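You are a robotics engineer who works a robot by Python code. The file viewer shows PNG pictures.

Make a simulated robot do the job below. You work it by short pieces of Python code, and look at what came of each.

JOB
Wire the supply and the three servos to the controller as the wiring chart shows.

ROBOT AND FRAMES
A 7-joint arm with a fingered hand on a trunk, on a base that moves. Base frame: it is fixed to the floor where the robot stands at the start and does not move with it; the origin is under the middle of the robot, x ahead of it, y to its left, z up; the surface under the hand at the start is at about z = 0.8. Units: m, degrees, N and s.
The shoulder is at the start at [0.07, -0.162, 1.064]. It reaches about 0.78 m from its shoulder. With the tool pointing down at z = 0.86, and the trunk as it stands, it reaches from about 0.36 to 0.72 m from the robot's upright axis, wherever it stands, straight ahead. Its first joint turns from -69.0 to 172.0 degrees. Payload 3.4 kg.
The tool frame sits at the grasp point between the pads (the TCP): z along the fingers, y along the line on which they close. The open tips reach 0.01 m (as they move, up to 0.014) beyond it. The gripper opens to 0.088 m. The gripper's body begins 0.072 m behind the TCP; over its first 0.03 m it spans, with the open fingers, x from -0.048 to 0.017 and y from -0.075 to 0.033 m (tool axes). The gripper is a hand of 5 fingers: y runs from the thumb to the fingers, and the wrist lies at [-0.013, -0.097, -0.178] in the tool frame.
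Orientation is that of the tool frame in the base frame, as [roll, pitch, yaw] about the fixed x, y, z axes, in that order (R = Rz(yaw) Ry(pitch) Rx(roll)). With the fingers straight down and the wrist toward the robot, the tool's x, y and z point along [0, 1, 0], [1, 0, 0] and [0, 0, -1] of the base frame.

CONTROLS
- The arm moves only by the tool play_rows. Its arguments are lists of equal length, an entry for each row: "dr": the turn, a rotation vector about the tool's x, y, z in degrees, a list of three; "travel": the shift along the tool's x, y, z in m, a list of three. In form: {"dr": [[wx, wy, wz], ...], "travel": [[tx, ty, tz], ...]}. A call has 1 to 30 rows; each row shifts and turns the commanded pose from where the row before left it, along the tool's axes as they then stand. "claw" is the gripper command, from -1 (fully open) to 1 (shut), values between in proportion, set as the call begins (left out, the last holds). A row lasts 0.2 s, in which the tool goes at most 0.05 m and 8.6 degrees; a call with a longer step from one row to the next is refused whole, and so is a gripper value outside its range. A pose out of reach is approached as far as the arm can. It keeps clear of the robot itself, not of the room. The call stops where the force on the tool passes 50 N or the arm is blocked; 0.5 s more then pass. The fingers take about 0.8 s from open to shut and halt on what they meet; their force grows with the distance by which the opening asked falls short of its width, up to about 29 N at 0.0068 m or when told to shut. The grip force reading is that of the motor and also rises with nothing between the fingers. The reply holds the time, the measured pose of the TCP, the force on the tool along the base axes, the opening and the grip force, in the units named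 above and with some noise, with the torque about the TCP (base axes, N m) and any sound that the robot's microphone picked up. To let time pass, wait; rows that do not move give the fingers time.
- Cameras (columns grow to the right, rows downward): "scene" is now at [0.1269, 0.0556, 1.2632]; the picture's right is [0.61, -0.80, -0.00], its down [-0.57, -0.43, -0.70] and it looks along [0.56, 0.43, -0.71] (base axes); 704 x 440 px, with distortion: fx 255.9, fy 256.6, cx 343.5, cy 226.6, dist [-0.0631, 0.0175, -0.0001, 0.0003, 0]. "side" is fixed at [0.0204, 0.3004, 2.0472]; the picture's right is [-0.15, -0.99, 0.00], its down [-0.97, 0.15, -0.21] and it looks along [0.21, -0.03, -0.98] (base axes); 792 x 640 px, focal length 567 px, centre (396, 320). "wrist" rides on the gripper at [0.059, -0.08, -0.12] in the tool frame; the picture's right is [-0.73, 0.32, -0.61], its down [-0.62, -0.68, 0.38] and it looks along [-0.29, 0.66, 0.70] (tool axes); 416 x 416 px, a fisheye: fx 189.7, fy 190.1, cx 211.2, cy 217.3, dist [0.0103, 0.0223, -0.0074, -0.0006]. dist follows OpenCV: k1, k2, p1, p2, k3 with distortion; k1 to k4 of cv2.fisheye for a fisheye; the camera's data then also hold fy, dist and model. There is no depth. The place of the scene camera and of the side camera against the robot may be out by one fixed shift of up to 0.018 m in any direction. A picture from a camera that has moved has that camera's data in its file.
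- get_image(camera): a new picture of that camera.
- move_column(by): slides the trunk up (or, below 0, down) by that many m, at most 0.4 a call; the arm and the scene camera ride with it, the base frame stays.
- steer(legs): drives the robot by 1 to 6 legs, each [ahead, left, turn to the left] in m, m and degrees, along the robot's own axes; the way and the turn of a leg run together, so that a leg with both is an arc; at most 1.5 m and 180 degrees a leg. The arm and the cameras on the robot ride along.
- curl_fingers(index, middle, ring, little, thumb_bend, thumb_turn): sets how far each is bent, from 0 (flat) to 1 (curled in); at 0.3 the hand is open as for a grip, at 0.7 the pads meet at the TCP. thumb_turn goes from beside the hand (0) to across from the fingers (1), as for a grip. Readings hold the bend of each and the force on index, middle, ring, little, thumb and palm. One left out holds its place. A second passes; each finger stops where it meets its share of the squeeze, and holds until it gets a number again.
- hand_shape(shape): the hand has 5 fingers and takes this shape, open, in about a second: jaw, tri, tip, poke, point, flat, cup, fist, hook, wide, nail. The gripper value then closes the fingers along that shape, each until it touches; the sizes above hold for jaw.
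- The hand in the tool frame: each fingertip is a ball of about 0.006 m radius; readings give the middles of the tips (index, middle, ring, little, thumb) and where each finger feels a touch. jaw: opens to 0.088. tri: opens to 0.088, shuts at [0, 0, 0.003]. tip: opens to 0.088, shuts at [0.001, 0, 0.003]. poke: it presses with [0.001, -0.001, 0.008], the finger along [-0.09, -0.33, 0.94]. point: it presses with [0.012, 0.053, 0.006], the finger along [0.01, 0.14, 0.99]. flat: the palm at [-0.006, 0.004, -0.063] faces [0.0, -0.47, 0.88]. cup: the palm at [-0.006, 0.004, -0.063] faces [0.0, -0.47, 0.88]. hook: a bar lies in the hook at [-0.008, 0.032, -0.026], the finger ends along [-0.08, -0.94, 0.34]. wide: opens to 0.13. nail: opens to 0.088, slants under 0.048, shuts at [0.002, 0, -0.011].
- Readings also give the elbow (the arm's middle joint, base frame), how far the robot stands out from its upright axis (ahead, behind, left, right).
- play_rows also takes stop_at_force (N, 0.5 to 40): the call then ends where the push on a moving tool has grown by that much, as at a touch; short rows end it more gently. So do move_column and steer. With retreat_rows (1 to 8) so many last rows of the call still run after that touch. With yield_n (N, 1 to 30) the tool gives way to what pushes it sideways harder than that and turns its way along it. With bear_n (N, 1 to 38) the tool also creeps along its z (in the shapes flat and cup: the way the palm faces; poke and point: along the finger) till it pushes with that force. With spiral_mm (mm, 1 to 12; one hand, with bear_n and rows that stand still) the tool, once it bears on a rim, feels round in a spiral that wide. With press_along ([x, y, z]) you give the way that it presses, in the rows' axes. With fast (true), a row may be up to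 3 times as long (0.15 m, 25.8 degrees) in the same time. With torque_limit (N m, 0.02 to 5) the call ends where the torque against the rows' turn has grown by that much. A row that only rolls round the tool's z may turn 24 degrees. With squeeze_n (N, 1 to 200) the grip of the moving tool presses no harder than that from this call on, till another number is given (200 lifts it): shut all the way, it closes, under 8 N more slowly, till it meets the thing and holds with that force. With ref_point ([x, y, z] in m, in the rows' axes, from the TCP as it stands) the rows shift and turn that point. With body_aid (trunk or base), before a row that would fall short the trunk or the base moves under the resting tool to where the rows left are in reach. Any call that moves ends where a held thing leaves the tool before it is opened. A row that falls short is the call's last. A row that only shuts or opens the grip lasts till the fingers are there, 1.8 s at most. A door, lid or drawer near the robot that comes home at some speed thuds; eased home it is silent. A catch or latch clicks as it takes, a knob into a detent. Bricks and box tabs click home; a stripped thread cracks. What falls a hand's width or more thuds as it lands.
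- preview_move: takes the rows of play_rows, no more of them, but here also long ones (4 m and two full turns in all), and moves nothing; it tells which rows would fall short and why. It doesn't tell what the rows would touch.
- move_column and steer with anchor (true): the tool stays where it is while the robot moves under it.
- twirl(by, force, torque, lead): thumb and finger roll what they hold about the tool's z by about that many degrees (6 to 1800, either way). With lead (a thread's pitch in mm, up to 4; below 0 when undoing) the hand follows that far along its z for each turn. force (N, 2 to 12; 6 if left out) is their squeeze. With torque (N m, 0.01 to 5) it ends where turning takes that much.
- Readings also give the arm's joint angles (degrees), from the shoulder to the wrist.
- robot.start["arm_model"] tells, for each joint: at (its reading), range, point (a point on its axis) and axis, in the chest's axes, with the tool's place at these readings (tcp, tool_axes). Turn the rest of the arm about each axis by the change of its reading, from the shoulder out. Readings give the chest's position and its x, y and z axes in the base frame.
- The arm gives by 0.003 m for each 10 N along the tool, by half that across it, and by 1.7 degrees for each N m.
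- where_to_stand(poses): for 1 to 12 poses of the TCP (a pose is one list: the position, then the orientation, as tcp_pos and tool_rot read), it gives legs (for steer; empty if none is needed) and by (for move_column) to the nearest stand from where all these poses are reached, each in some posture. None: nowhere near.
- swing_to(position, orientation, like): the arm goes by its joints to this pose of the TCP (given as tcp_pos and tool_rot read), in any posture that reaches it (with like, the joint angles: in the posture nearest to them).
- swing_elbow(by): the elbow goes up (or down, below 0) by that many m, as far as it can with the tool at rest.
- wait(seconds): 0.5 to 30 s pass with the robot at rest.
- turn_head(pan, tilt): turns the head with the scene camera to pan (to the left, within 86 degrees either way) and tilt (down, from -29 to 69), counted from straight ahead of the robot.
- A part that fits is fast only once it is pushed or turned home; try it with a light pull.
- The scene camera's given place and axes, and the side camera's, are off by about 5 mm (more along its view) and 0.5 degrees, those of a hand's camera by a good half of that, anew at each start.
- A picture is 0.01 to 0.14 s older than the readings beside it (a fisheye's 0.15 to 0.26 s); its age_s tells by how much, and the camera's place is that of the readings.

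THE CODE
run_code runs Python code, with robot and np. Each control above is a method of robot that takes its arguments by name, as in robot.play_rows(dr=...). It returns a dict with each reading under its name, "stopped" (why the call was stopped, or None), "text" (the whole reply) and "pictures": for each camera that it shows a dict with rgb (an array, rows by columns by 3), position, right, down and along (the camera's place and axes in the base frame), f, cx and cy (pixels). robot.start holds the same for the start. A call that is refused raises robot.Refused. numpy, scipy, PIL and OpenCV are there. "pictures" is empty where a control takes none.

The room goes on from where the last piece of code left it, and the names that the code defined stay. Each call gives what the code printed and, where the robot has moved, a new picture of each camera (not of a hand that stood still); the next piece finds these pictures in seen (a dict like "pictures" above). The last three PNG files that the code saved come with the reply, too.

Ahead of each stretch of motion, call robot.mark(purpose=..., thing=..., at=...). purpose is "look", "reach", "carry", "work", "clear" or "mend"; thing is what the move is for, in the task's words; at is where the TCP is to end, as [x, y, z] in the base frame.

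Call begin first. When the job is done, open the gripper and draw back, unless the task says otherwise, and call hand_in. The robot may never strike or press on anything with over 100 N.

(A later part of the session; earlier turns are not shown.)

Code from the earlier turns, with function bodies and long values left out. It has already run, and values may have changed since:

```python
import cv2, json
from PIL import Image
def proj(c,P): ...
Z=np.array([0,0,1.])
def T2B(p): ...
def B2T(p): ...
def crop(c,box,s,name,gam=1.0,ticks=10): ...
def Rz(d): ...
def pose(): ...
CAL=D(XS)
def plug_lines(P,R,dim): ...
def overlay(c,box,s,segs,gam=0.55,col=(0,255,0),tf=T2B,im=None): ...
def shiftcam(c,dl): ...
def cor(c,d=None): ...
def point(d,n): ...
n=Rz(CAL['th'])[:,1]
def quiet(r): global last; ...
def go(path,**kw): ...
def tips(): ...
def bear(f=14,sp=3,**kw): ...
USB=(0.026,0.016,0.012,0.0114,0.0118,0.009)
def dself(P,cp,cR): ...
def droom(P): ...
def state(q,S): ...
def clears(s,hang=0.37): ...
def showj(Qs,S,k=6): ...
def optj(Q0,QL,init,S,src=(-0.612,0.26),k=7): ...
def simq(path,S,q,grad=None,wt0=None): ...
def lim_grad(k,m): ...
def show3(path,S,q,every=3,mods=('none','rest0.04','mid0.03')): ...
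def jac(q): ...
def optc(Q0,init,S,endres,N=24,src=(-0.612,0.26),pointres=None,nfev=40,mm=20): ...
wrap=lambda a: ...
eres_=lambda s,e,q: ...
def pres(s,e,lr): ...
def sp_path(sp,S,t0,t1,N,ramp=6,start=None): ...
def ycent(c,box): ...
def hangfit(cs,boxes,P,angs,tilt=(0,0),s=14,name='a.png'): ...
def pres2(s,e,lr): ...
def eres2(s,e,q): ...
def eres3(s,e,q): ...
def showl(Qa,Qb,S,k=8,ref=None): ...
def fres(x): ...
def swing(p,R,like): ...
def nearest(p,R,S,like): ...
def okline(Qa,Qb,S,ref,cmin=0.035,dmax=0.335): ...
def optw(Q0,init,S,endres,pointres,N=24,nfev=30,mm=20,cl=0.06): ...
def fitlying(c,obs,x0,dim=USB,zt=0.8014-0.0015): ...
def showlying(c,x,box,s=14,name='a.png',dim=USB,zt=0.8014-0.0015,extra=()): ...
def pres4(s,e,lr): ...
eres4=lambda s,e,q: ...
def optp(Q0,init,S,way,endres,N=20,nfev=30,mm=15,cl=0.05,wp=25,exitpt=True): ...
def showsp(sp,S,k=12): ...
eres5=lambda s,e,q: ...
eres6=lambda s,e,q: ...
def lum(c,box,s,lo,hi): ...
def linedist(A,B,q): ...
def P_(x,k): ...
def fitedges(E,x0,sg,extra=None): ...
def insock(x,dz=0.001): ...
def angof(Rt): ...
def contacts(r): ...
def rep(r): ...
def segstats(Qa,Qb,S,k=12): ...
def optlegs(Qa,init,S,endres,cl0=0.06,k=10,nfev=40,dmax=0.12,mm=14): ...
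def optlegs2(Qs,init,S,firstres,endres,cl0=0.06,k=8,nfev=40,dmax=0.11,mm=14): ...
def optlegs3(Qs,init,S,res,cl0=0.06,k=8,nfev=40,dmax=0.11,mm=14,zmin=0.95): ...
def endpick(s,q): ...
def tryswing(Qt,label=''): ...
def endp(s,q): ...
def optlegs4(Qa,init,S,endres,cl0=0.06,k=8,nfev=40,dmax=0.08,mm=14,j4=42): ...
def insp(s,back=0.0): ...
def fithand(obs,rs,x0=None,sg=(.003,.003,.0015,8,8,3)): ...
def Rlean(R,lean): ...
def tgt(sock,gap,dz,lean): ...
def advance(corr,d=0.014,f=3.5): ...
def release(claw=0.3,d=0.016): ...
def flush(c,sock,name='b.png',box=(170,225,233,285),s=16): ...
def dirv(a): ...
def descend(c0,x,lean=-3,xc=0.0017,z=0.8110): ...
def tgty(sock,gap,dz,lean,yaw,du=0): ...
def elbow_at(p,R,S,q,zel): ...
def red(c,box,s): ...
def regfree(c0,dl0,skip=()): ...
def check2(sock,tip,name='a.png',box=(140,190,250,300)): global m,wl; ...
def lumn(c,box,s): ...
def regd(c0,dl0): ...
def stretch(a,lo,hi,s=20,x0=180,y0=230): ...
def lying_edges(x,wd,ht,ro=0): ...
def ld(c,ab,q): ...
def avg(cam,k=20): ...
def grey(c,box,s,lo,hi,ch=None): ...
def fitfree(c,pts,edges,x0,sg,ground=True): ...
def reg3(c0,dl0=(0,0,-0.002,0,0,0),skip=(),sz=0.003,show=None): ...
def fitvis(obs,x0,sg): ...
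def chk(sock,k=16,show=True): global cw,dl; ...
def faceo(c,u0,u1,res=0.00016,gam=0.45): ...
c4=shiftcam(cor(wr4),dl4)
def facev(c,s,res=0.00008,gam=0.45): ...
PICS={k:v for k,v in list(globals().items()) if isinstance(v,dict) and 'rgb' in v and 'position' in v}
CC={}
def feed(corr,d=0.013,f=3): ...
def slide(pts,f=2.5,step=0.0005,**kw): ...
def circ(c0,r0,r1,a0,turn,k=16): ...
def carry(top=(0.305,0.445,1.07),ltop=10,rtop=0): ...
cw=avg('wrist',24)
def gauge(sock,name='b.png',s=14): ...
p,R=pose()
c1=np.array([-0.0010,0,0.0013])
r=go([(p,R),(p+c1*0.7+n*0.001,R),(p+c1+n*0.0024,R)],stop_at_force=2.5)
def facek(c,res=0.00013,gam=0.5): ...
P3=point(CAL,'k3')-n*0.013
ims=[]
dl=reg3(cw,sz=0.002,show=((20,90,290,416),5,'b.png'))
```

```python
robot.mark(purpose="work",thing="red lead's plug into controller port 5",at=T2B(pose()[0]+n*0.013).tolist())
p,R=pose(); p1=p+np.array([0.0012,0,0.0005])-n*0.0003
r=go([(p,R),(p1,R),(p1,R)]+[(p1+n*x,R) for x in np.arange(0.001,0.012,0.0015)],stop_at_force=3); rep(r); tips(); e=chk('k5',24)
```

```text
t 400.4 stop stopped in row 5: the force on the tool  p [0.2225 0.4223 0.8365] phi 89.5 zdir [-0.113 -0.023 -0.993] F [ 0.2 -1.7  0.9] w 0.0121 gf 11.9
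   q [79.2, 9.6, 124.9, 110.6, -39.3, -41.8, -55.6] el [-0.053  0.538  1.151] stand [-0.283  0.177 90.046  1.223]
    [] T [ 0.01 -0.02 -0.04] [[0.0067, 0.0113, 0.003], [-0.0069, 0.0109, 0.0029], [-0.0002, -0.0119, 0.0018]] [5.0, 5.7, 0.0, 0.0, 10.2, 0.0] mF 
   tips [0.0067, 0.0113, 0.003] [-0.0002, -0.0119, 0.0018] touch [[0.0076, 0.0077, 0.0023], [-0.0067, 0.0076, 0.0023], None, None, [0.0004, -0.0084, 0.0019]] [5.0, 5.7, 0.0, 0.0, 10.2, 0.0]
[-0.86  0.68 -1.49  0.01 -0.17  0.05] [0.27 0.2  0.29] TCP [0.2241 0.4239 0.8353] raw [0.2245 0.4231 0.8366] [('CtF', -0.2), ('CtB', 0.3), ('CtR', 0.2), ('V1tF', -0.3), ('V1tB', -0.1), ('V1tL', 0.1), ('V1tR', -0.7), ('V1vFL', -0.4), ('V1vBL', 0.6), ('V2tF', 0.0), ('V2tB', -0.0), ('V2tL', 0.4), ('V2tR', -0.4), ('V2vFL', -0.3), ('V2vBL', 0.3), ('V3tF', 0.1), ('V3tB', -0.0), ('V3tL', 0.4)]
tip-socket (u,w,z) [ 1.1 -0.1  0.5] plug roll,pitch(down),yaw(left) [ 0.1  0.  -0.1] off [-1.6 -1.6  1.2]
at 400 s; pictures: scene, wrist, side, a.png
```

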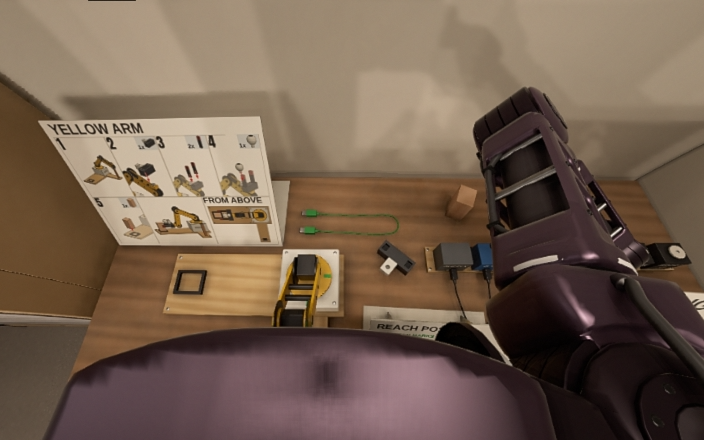

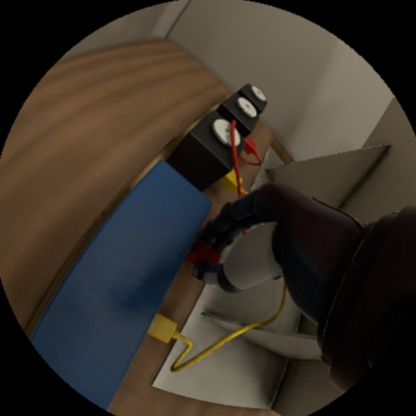

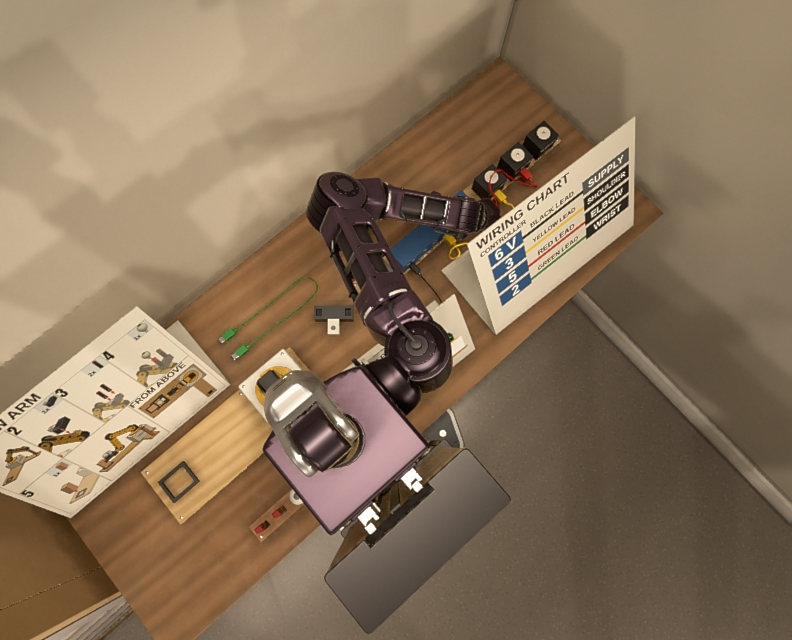

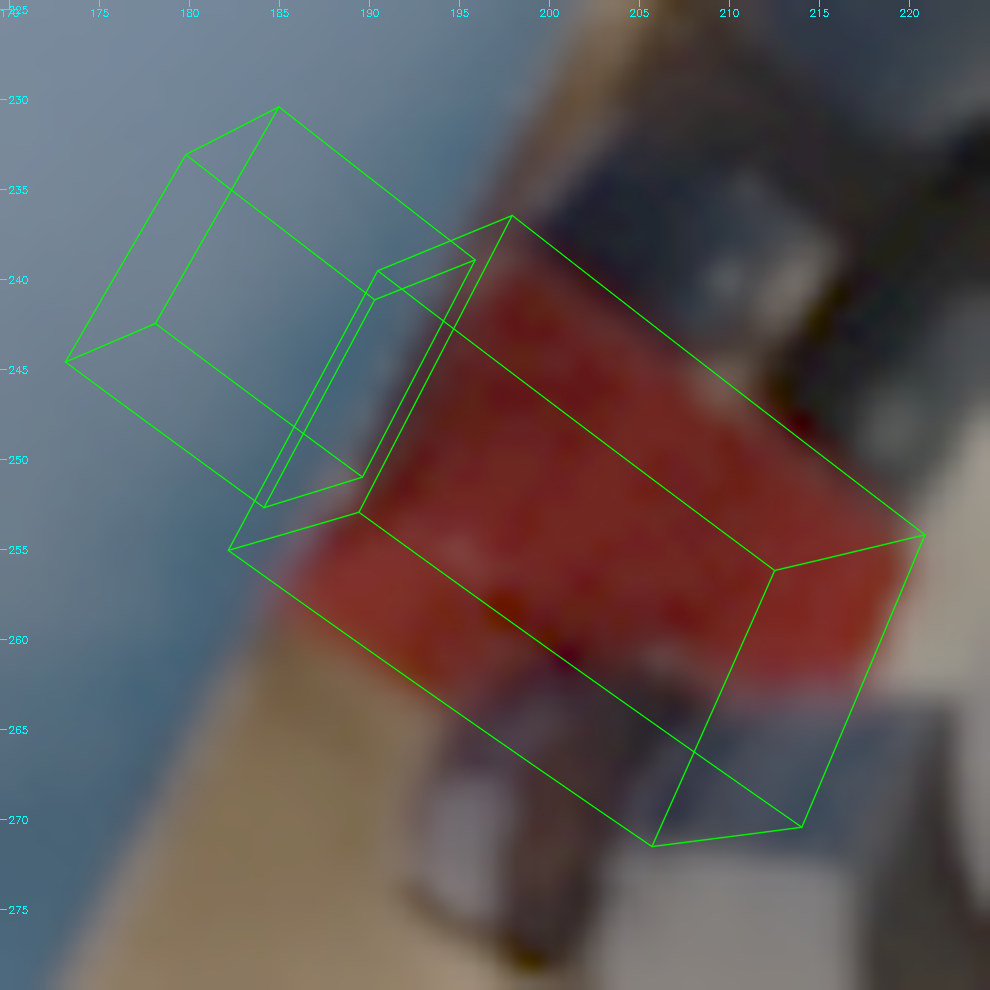

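```python
pts=circ((0.2,0.2),2.0,2.4,45,-1,14)+[(0.6,0.5)]
r=slide(pts,f=2.5,step=0.001,stop_at_force=4); rep(r); tips(); e=chk('k5',24)
```

```text
t 404.3 stop  p [0.2239 0.4247 0.8377] phi 89.5 zdir [-0.113 -0.023 -0.993] F [ 0.9 -2.5  0.3] w 0.0115 gf 12.0
   q [79.3, 9.5, 124.8, 110.3, -39.8, -41.6, -55.1] el [-0.05  0.54  1.15] stand [-0.283  0.177 90.046  1.223]
   moved [1.4 2.4 1.2] []
    [] T [ 0.02 -0.02 -0.04] [[0.0076, 0.0126, 0.0025], [-0.0071, 0.0127, 0.0028], [-0.0002, -0.0119, 0.0018]] [5.5, 6.1, 0.0, 0.0, 10.9, 0.1] mF 
   tips [0.0076, 0.0126, 0.0025] [-0.0002, -0.0119, 0.0018] touch [[0.0082, 0.008, 0.003], [-0.0072, 0.009, 0.0029], None, None, [0.0, -0.0073, 0.0015]] [5.5, 6.1, 0.0, 0.0, 10.9, 0.1]
[-2.13  0.26 -2.04  0.03 -0.15  0.08] [0.26 0.2  0.3 ] TCP [0.225  0.4257 0.8368] raw [0.2267 0.4253 0.8388] [('CtF', -0.2), ('CtB', 0.3), ('CtR', 0.1), ('V1tF', -0.1), ('V1tB', -0.1), ('V1tL', 0.2), ('V1tR', -0.4), ('V1vFL', -0.4), ('V1vBL', 0.5), ('V2tF', -0.1), ('V2tB', 0.1), ('V2tL', 0.2), ('V2tR', -0.6), ('V2vFL', -0.4), ('V2vBL', 0.3), ('V3tF', 0.0), ('V3tB', -0.0), ('V3tL', 0.2), ('V3tR', 0.5)]
tip-socket (u,w,z) [2.  1.7 2.1] plug roll,pitch(down),yaw(left) [-0.  0. -0.] off [-1.1 -1.   0.9]
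at 404 s; pictures: scene, wrist, side, a.png
```

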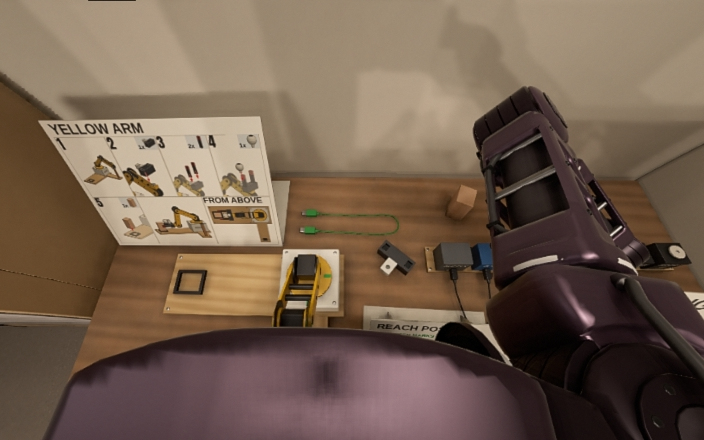

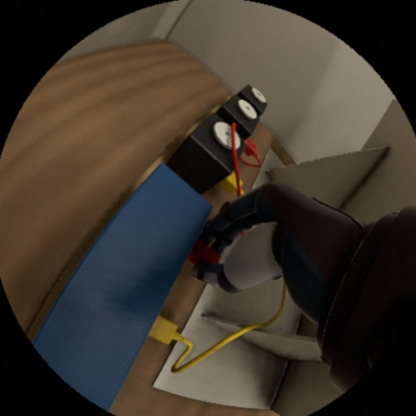

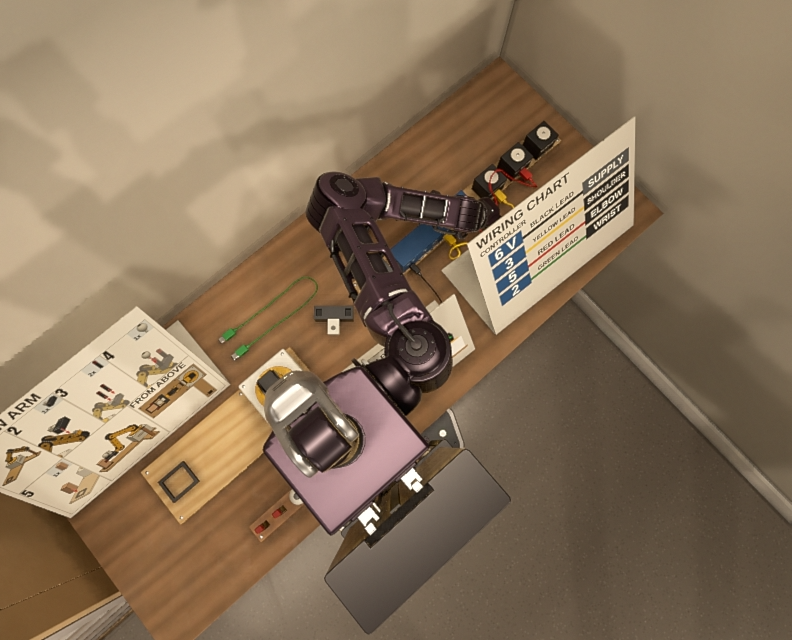

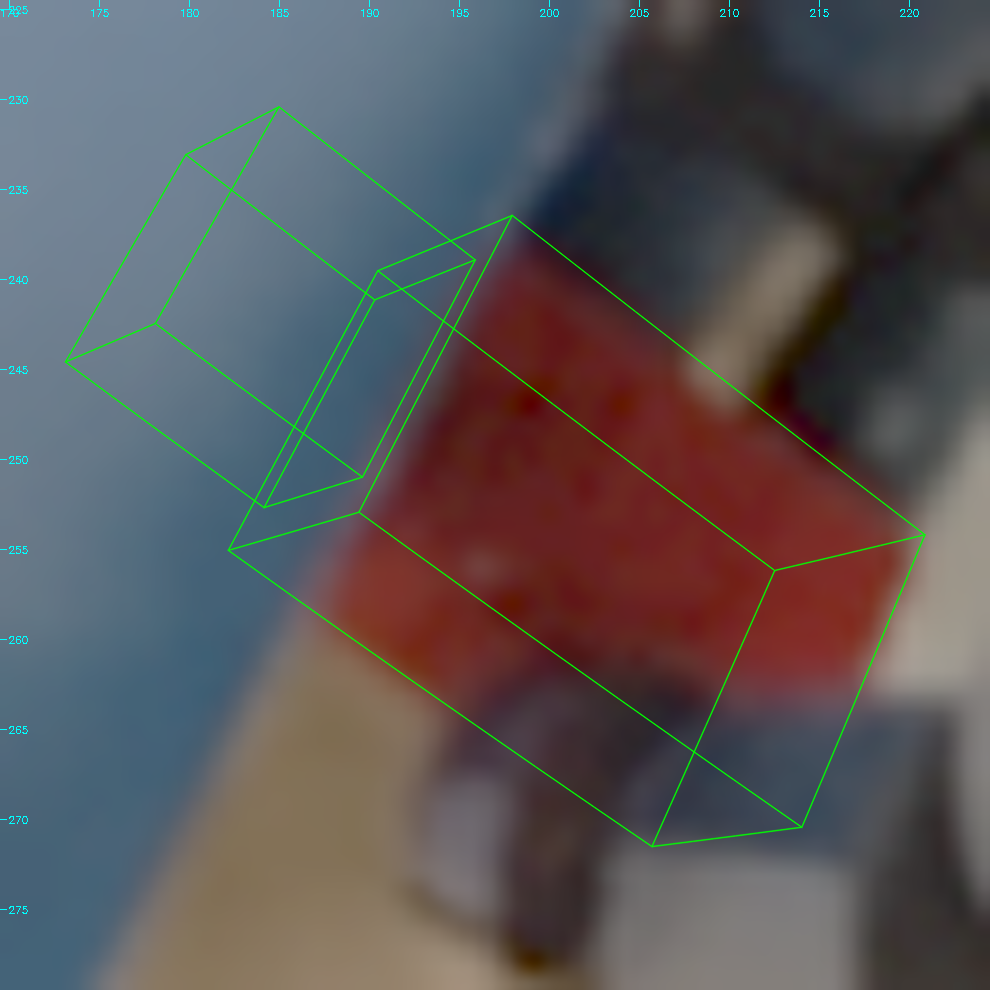

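```python
pts=[(-0.2,-1.0),(-0.9,-2.0),(-1.8,-1.1),(-0.9,-0.2),(-0.7,-1.1),(-0.7,-1.1),(-0.7,-1.1)]
r=slide(pts,f=6,step=0.0007,squeeze_n=16); rep(r); tips(); e=chk('k5',20)
```

```text
t 406.6 stop  p [0.2237 0.4261 0.8386] phi 89.5 zdir [-0.112 -0.023 -0.993] F [ 1.  -7.   1.9] w 0.0111 gf 15.9
   q [79.4, 9.3, 124.9, 109.9, -40.2, -40.8, -54.5] el [-0.05   0.539  1.151] stand [-0.284  0.177 90.046  1.224]
   moved [-0.2  1.4  0.9] []
    [] T [ 0.02 -0.02 -0.04] [[0.0087, 0.0103, 0.0031], [-0.0073, 0.0106, 0.0027], [-0.0007, -0.0124, 0.0026]] [6.8, 8.2, 0.0, 0.0, 14.8, 0.0] mF [ 0.8 -5.8  1.6]
   tips [0.0087, 0.0103, 0.0031] [-0.0007, -0.0124, 0.0026] touch [[0.0083, 0.0081, 0.0028], [-0.0069, 0.0081, 0.0028], None, None, [-0.0012, -0.0072, 0.0025]] [6.8, 8.2, 0.0, 0.0, 14.8, 0.0]
[-2.06 -0.42 -1.56  0.01 -0.25  0.13] [0.27 0.2  0.29] TCP [0.2242 0.4268 0.8352] raw [0.2255 0.427  0.8365] [('CtF', -0.1), ('CtB', 0.3), ('CtR', 0.2), ('V1tF', -0.2), ('V1tB', -0.1), ('V1tL', 0.1), ('V1tR', -0.7), ('V1vFL', -0.4), ('V1vBL', 0.5), ('V2tF', -0.1), ('V2tB', -0.0), ('V2tL', 0.3), ('V2tR', -0.6), ('V2vFL', -0.4), ('V2vBL', 0.3), ('V3tF', 0.1), ('V3tB', 0.0), ('V3tL', 0.2), ('V3tR', 0.6)]
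tip-socket (u,w,z) [1.3 2.8 0.4] plug roll,pitch(down),yaw(left) [-0.1  0.1 -0.1] off [-0.5 -0.7  3.4]
at 407 s; pictures: scene, wrist, side, a.png
```

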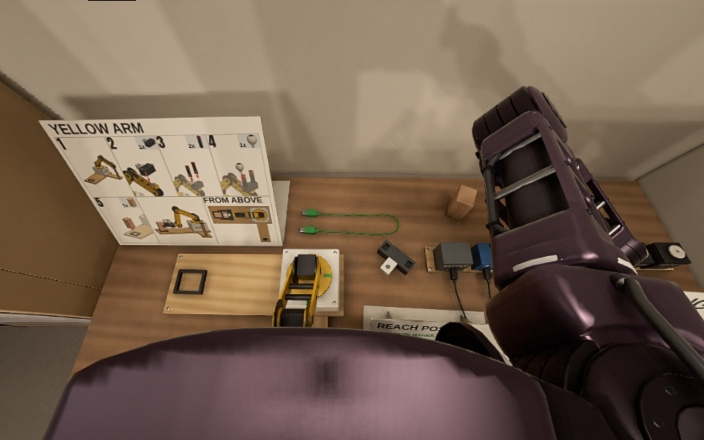

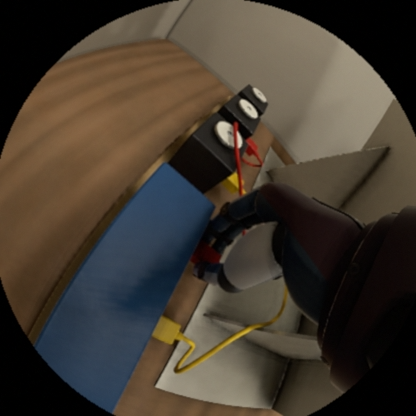

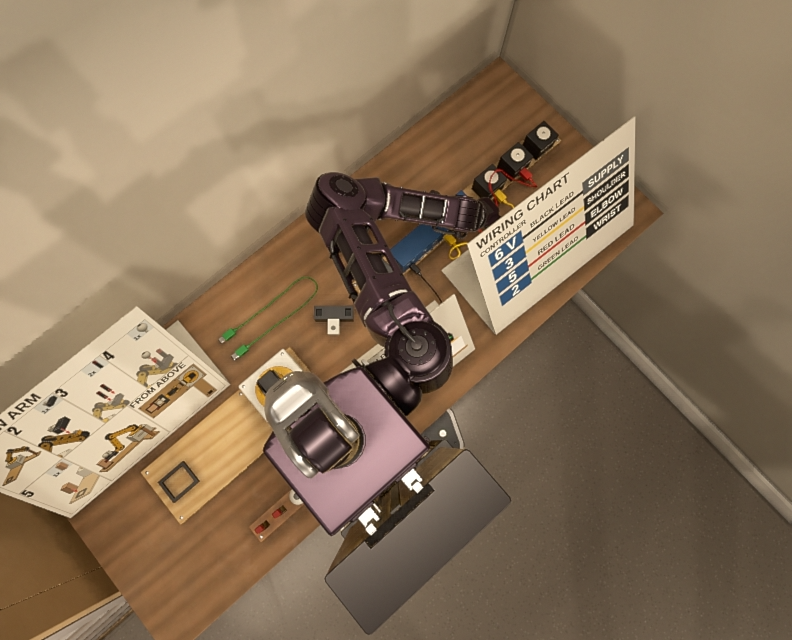

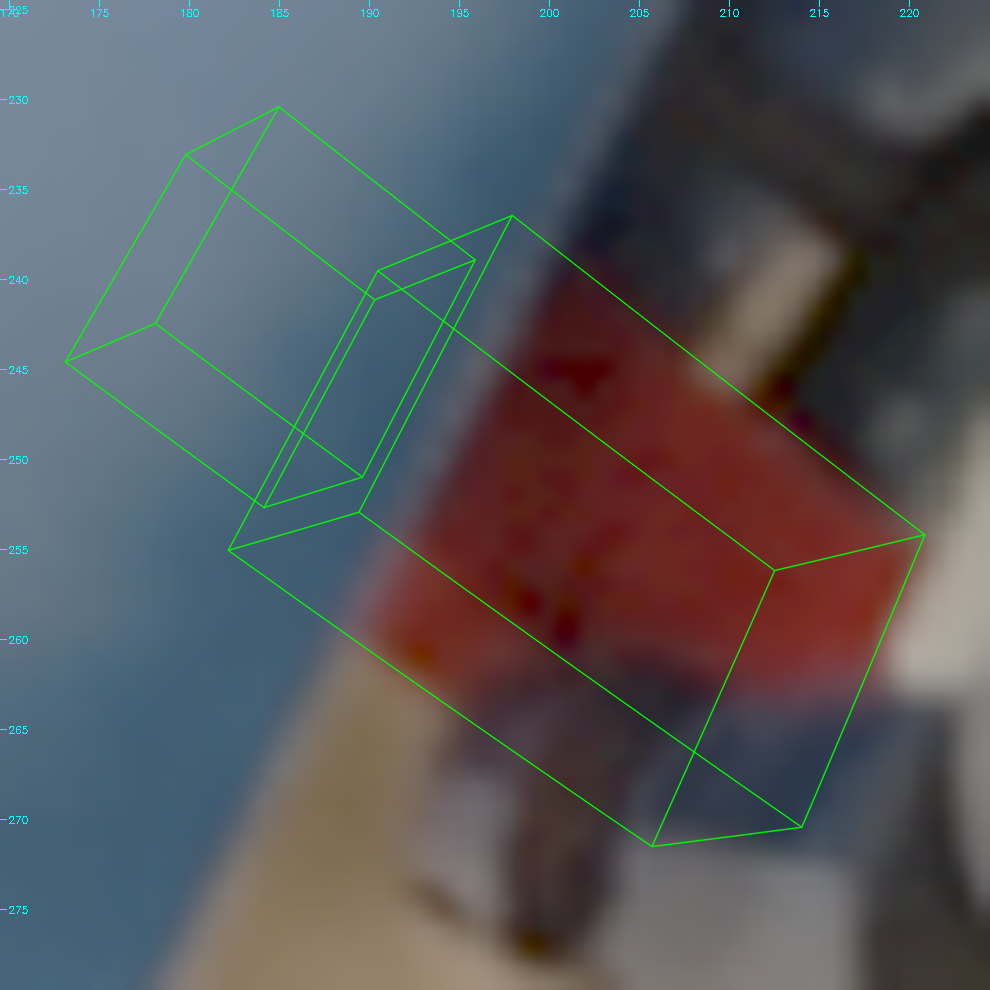

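```python
pts=[(0.8,1.7),(0.8,1.7),(0.8,1.7),(0.8,1.7)]
r=slide(pts,f=7,step=0.0006); rep(r); tips(); e=chk('k5',20)
```

```text
t 408.1 stop  p [0.2247 0.4275 0.8376] phi 89.5 zdir [-0.112 -0.023 -0.993] F [ 0.1 -4.7  1.1] w 0.011 gf 15.5
   q [79.7, 9.3, 124.8, 109.8, -40.5, -40.6, -54.4] el [-0.051  0.54   1.151] stand [-0.284  0.177 90.046  1.224]
   moved [ 1.   1.4 -1. ] []
    [] T [ 0.01 -0.03 -0.02] [[0.0087, 0.0103, 0.0031], [-0.0073, 0.0106, 0.0027], [0.0003, -0.0119, 0.0018]] [6.4, 8.2, 0.1, 0.0, 14.4, 0.0] mF [-0.1 -5.5  0.2]
   tips [0.0087, 0.0103, 0.0031] [0.0003, -0.0119, 0.0018] touch [[0.0078, 0.0083, 0.0035], [-0.0066, 0.0082, 0.0027], None, None, [0.0003, -0.0084, 0.0018]] [6.4, 8.2, 0.1, 0.0, 14.4, 0.0]
[-1.53 -0.63 -0.76  0.01 -0.13  0.07] [0.27 0.2  0.29] TCP [0.2246 0.428  0.8365] raw [0.2257 0.4286 0.8372] [('CtF', -0.2), ('CtB', 0.3), ('CtR', 0.1), ('V1tF', -0.1), ('V1tB', -0.1), ('V1tL', 0.2), ('V1tR', -0.5), ('V1vFL', -0.3), ('V1vBL', 0.5), ('V2tF', -0.0), ('V2tB', 0.0), ('V2tL', 0.3), ('V2tR', -0.5), ('V2vFL', -0.4), ('V2vBL', 0.3), ('V3tF', 0.1), ('V3tB', -0.0), ('V3tL', 0.3)]
tip-socket (u,w,z) [1.6 4.1 1.7] plug roll,pitch(down),yaw(left) [-0.   0.2 -0.1] off [ 0.1 -0.6  1.1]
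at 408 s; pictures: scene, wrist, side, a.png
```

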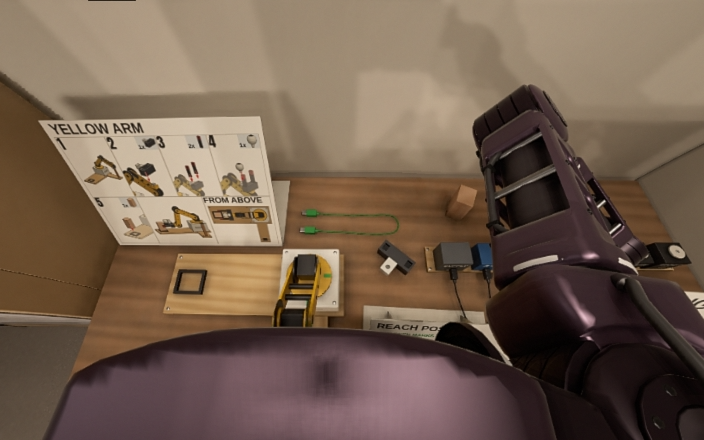

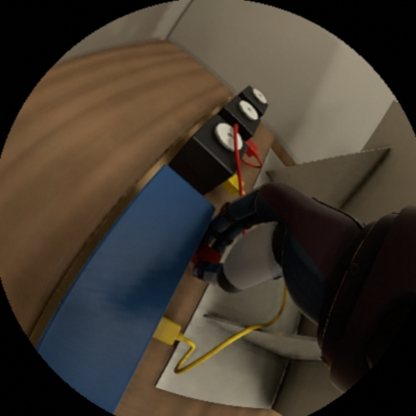

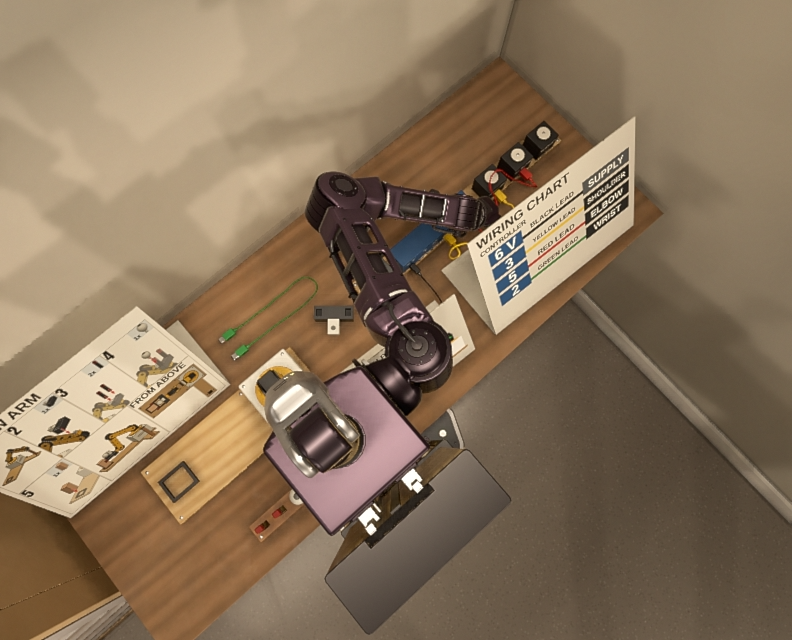

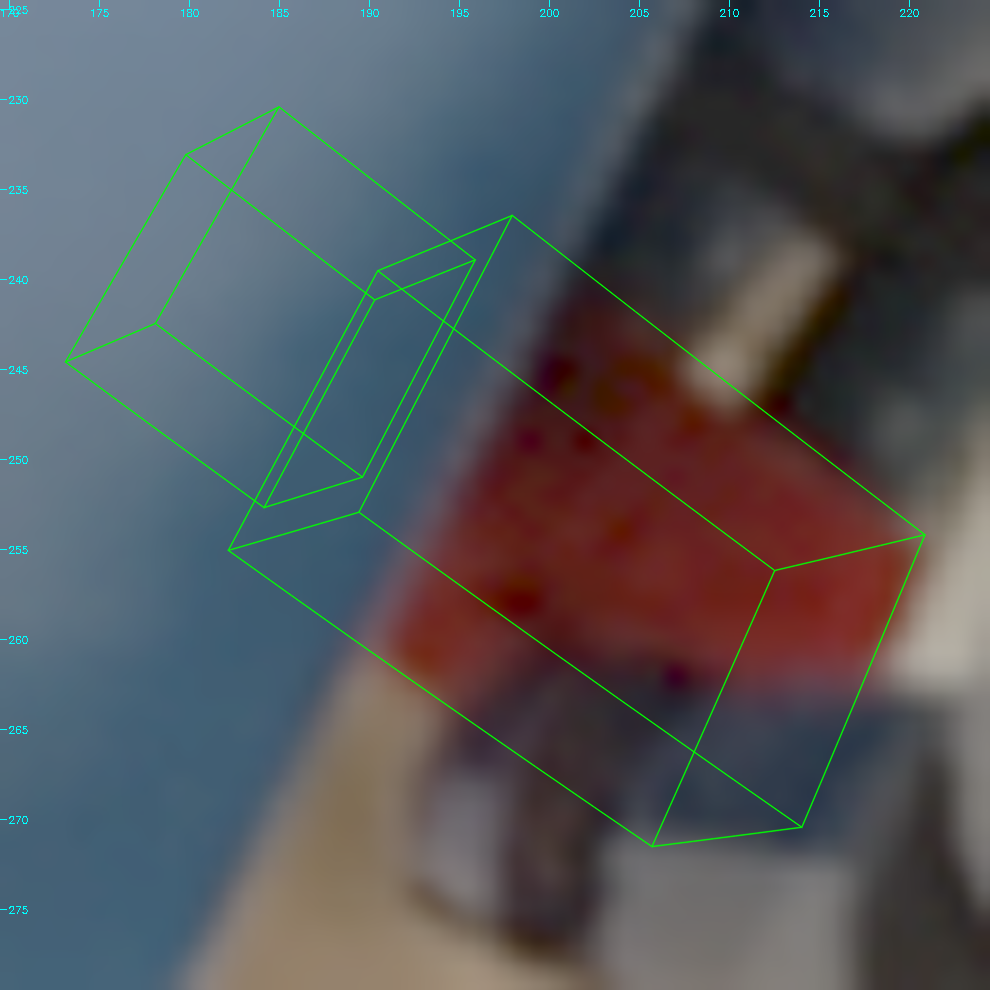

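```python
r=bear(20,0,k=8,squeeze_n=27); rep(r); e=chk('k5',16)
```

```text
t 410.0 stop  p [0.2244 0.437  0.8383] phi 89.1 zdir [-0.108 -0.03  -0.994] F [  1.8 -17.2  -1. ] w 0.0099 gf 26.9
   q [80.8, 8.9, 125.1, 108.4, -42.7, -37.8, -52.4] el [-0.053  0.542  1.157] stand [-0.283  0.173 90.017  1.223]
    None [] ['mean force: [-10.0, -7.14, -0.61]'] [-0.3  9.5  0.7] [-0.1, -0.02, 0.05]
   tips [0.0031, 0.011, 0.0023] [-0.0052, -0.0101, 0.001] touch [[0.0021, 0.0079, 0.0025], [-0.009, 0.0097, 0.0029], None, None, [-0.0052, -0.0082, 0.0025]] [12.3, 14.0, 0.0, 0.0, 26.1, 0.0]
    [] T [-0.04 -0.1   0.05] [[0.0031, 0.011, 0.0023], [-0.0092, 0.0127, 0.0032], [-0.0052, -0.0101, 0.001]] [12.3, 14.0, 0.0, 0.0, 26.1, 0.0] mF [  0.7 -12.3  -0.6]
[-2.1   0.82 -2.41 -0.    0.02  0.03] [0.43 0.36 0.57] TCP [0.2247 0.4366 0.8373] raw [0.2268 0.4358 0.8398] [('CtF', -0.0), ('CtR', 0.1), ('V1tF', -0.4), ('V1tL', 0.1), ('V1vFL', -0.4), ('V2tF', -0.2), ('V2tL', 0.2), ('V2tR', -0.6), ('V2vFL', -0.2), ('V3tF', 0.0), ('V3tL', 0.4)]
tip-socket (u,w,z) [ 1.9 12.6  2.3] plug roll,pitch(down),yaw(left) [ 0.   0.5 -0.4] off [-0.3  0.4  1. ]
at 410 s; pictures: scene, wrist, side, a.png
```

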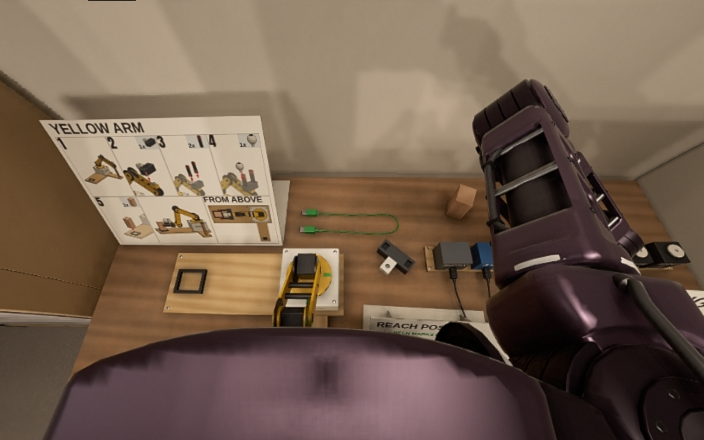

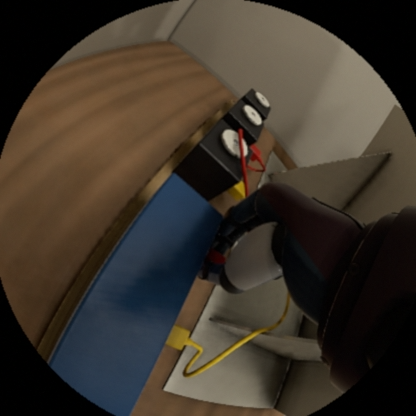

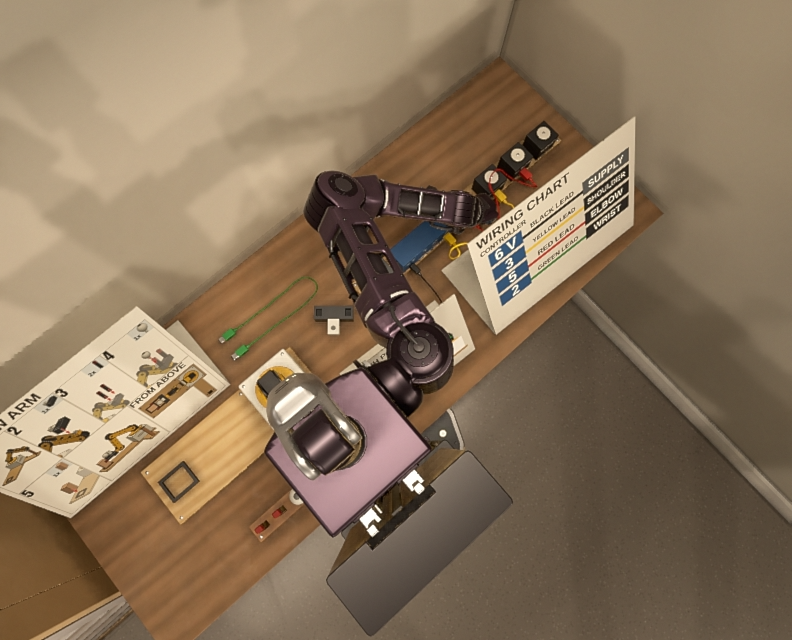

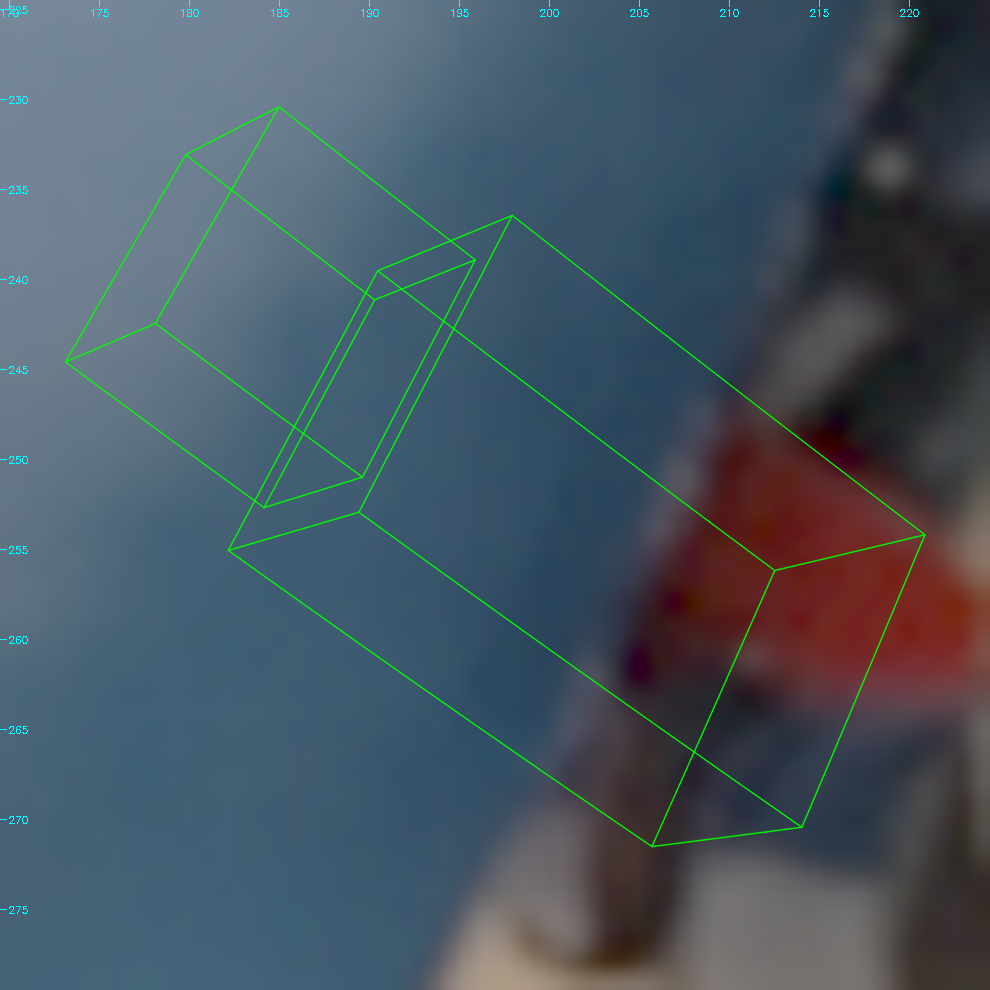

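```python
p,R=pose(); r=robot.play_rows(dr=[[0,0.8,0]]*4+[[0,0,0]],travel=[[0,0,0]]*5,bear_n=21,press_along=(R.T@n).round(4).tolist()); quiet(r); rep(r); tips(); e=chk('k5',16)
```

```text
t 411.2 stop  p [0.2234 0.4389 0.8378] phi 88.0 zdir [-0.112  0.03  -0.993] F [  1.5 -18.9  -2.1] w 0.009 gf 26.8
   q [80.5, 9.2, 125.4, 109.0, -39.8, -40.3, -52.5] el [-0.053  0.542  1.158] stand [-0.283  0.172 90.025  1.223]
    ['heard: snap'] T [ 0.1   0.03 -0.26] [[0.0068, 0.0098, 0.0026], [-0.0125, 0.0109, 0.0035], [-0.0052, -0.0101, 0.001]] [25.6, 14.3, 0.1, 0.0, 27.1, 0.0] mF 
   tips [0.0068, 0.0098, 0.0026] [-0.0052, -0.0101, 0.001] touch [[0.0072, 0.0081, 0.0037], [-0.0115, 0.0077, 0.0037], None, None, [-0.0032, -0.0078, 0.0016]] [25.6, 14.3, 0.1, 0.0, 27.1, 0.0]
[-1.54  0.44 -3.45  0.   -0.31  0.36] [0.28 0.21 0.33] TCP [0.2257 0.4389 0.8355] raw [0.2262 0.4381 0.8386] [('CtF', -0.3), ('CtB', 0.4), ('CtR', 0.1), ('V1tF', -0.2), ('V1tB', -0.1), ('V1tL', 0.2), ('V1tR', -0.7), ('V1vFL', -0.4), ('V1vBL', 0.7), ('V2tF', -0.1), ('V2tB', -0.1), ('V2tL', 0.5), ('V2tR', -0.5), ('V2vFL', -0.4), ('V2vBL', -0.0), ('V3tF', 0.1), ('V3tB', -0.1), ('V3tL', 0.3), ('V3vBL', 0.0)]
tip-socket (u,w,z) [ 3.3 15.2  2. ] plug roll,pitch(down),yaw(left) [-0.2 -2.7 -1.2] off [-2.4 -0.1  2.3]
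at 411 s; pictures: scene, wrist, side, a.png
```

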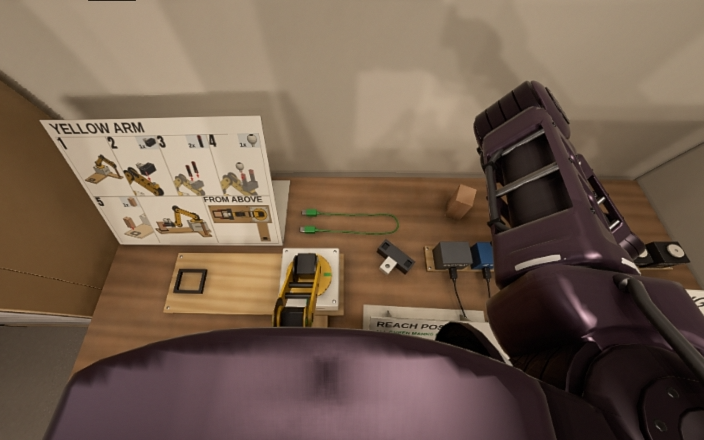

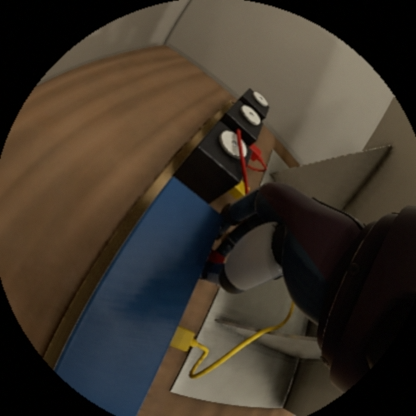

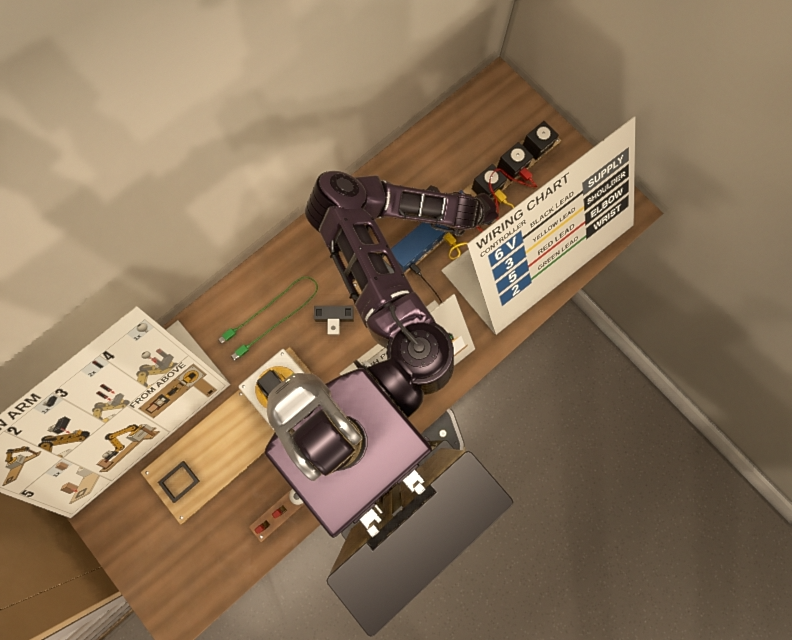

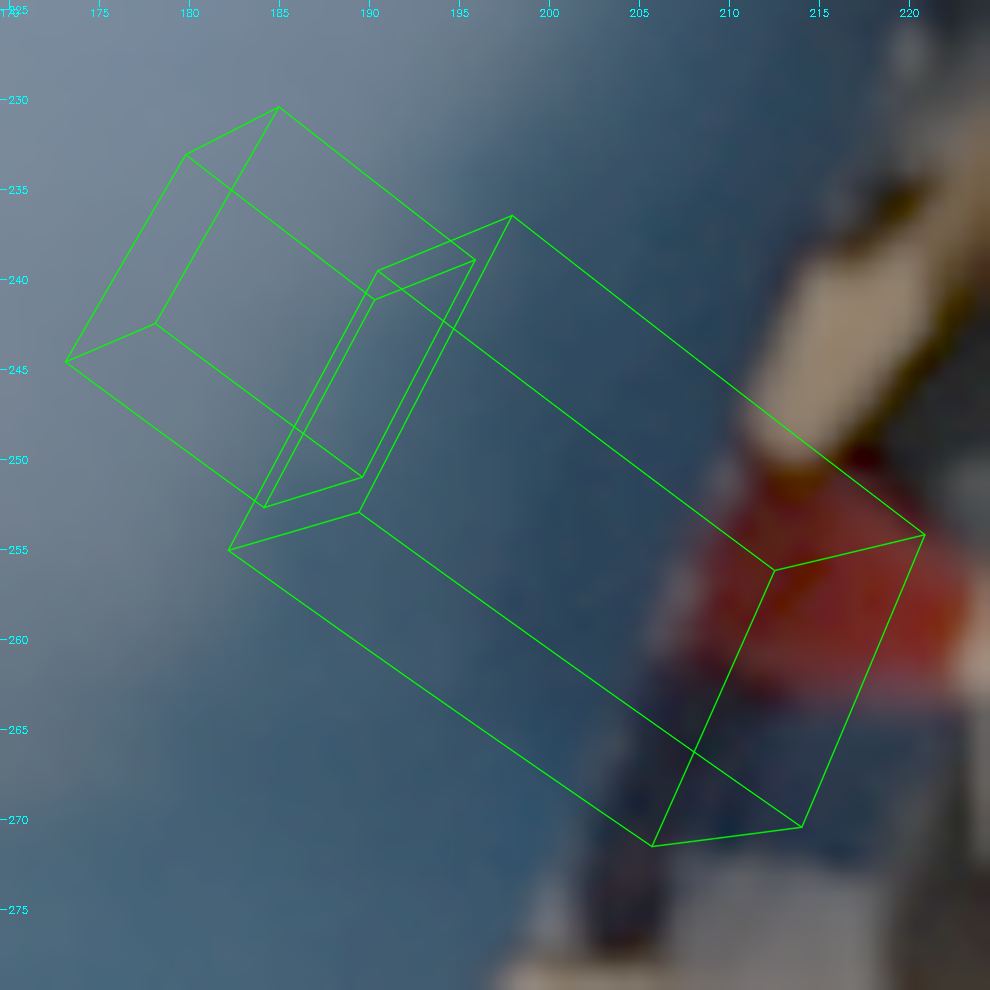

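```python
robot.mark(purpose="clear",thing="red lead's plug in controller port 5",at=T2B(pose()[0]-n*0.01).tolist())
r=release(0.3,0.019); rep(r)
cw=avg('wrist',20); dl=reg3(cw,sz=0.002); gauge('k5','a.png'); gauge('k3','b.png')
```

```text
t 412.6 stop  p [0.2238 0.4321 0.8382] phi 89.0 zdir [-0.114  0.035 -0.993] F [-0.4 -0.5  0.6] w 0.0321 gf 0.0
   q [78.8, 9.5, 124.7, 110.6, -37.4, -44.3, -54.7] el [-0.05   0.538  1.151] stand [-0.284  0.179 90.05   1.224]
    [] T [ 0.01 -0.01  0.01] [[0.0064, 0.0216, 0.0031], [-0.0071, 0.0209, 0.0029], [-0.0004, -0.0234, 0.0014]] [0.0, 0.0, 0.0, 0.0, 0.0, 0.0] mF 
[-1.57 -0.03 -1.68  0.02 -0.24  0.03] [0.28 0.21 0.31] TCP [0.2246 0.4325 0.836 ] raw [0.2256 0.4324 0.8375] [('CtF', -0.2), ('CtB', 0.3), ('CtR', 0.1), ('V1tF', -0.4), ('V1tB', -0.1), ('V1tL', 0.1), ('V1tR', -0.5), ('V1vFL', -0.4), ('V1vBL', 0.5), ('V2tF', 0.0), ('V2tB', 0.1), ('V2tL', 0.2), ('V2vFL', -0.4), ('V2vBL', 0.3), ('V3tF', 0.1), ('V3tB', -0.0), ('V3tL', 0.2)]
at 413 s; pictures: scene, wrist, side, a.png, b.png
```

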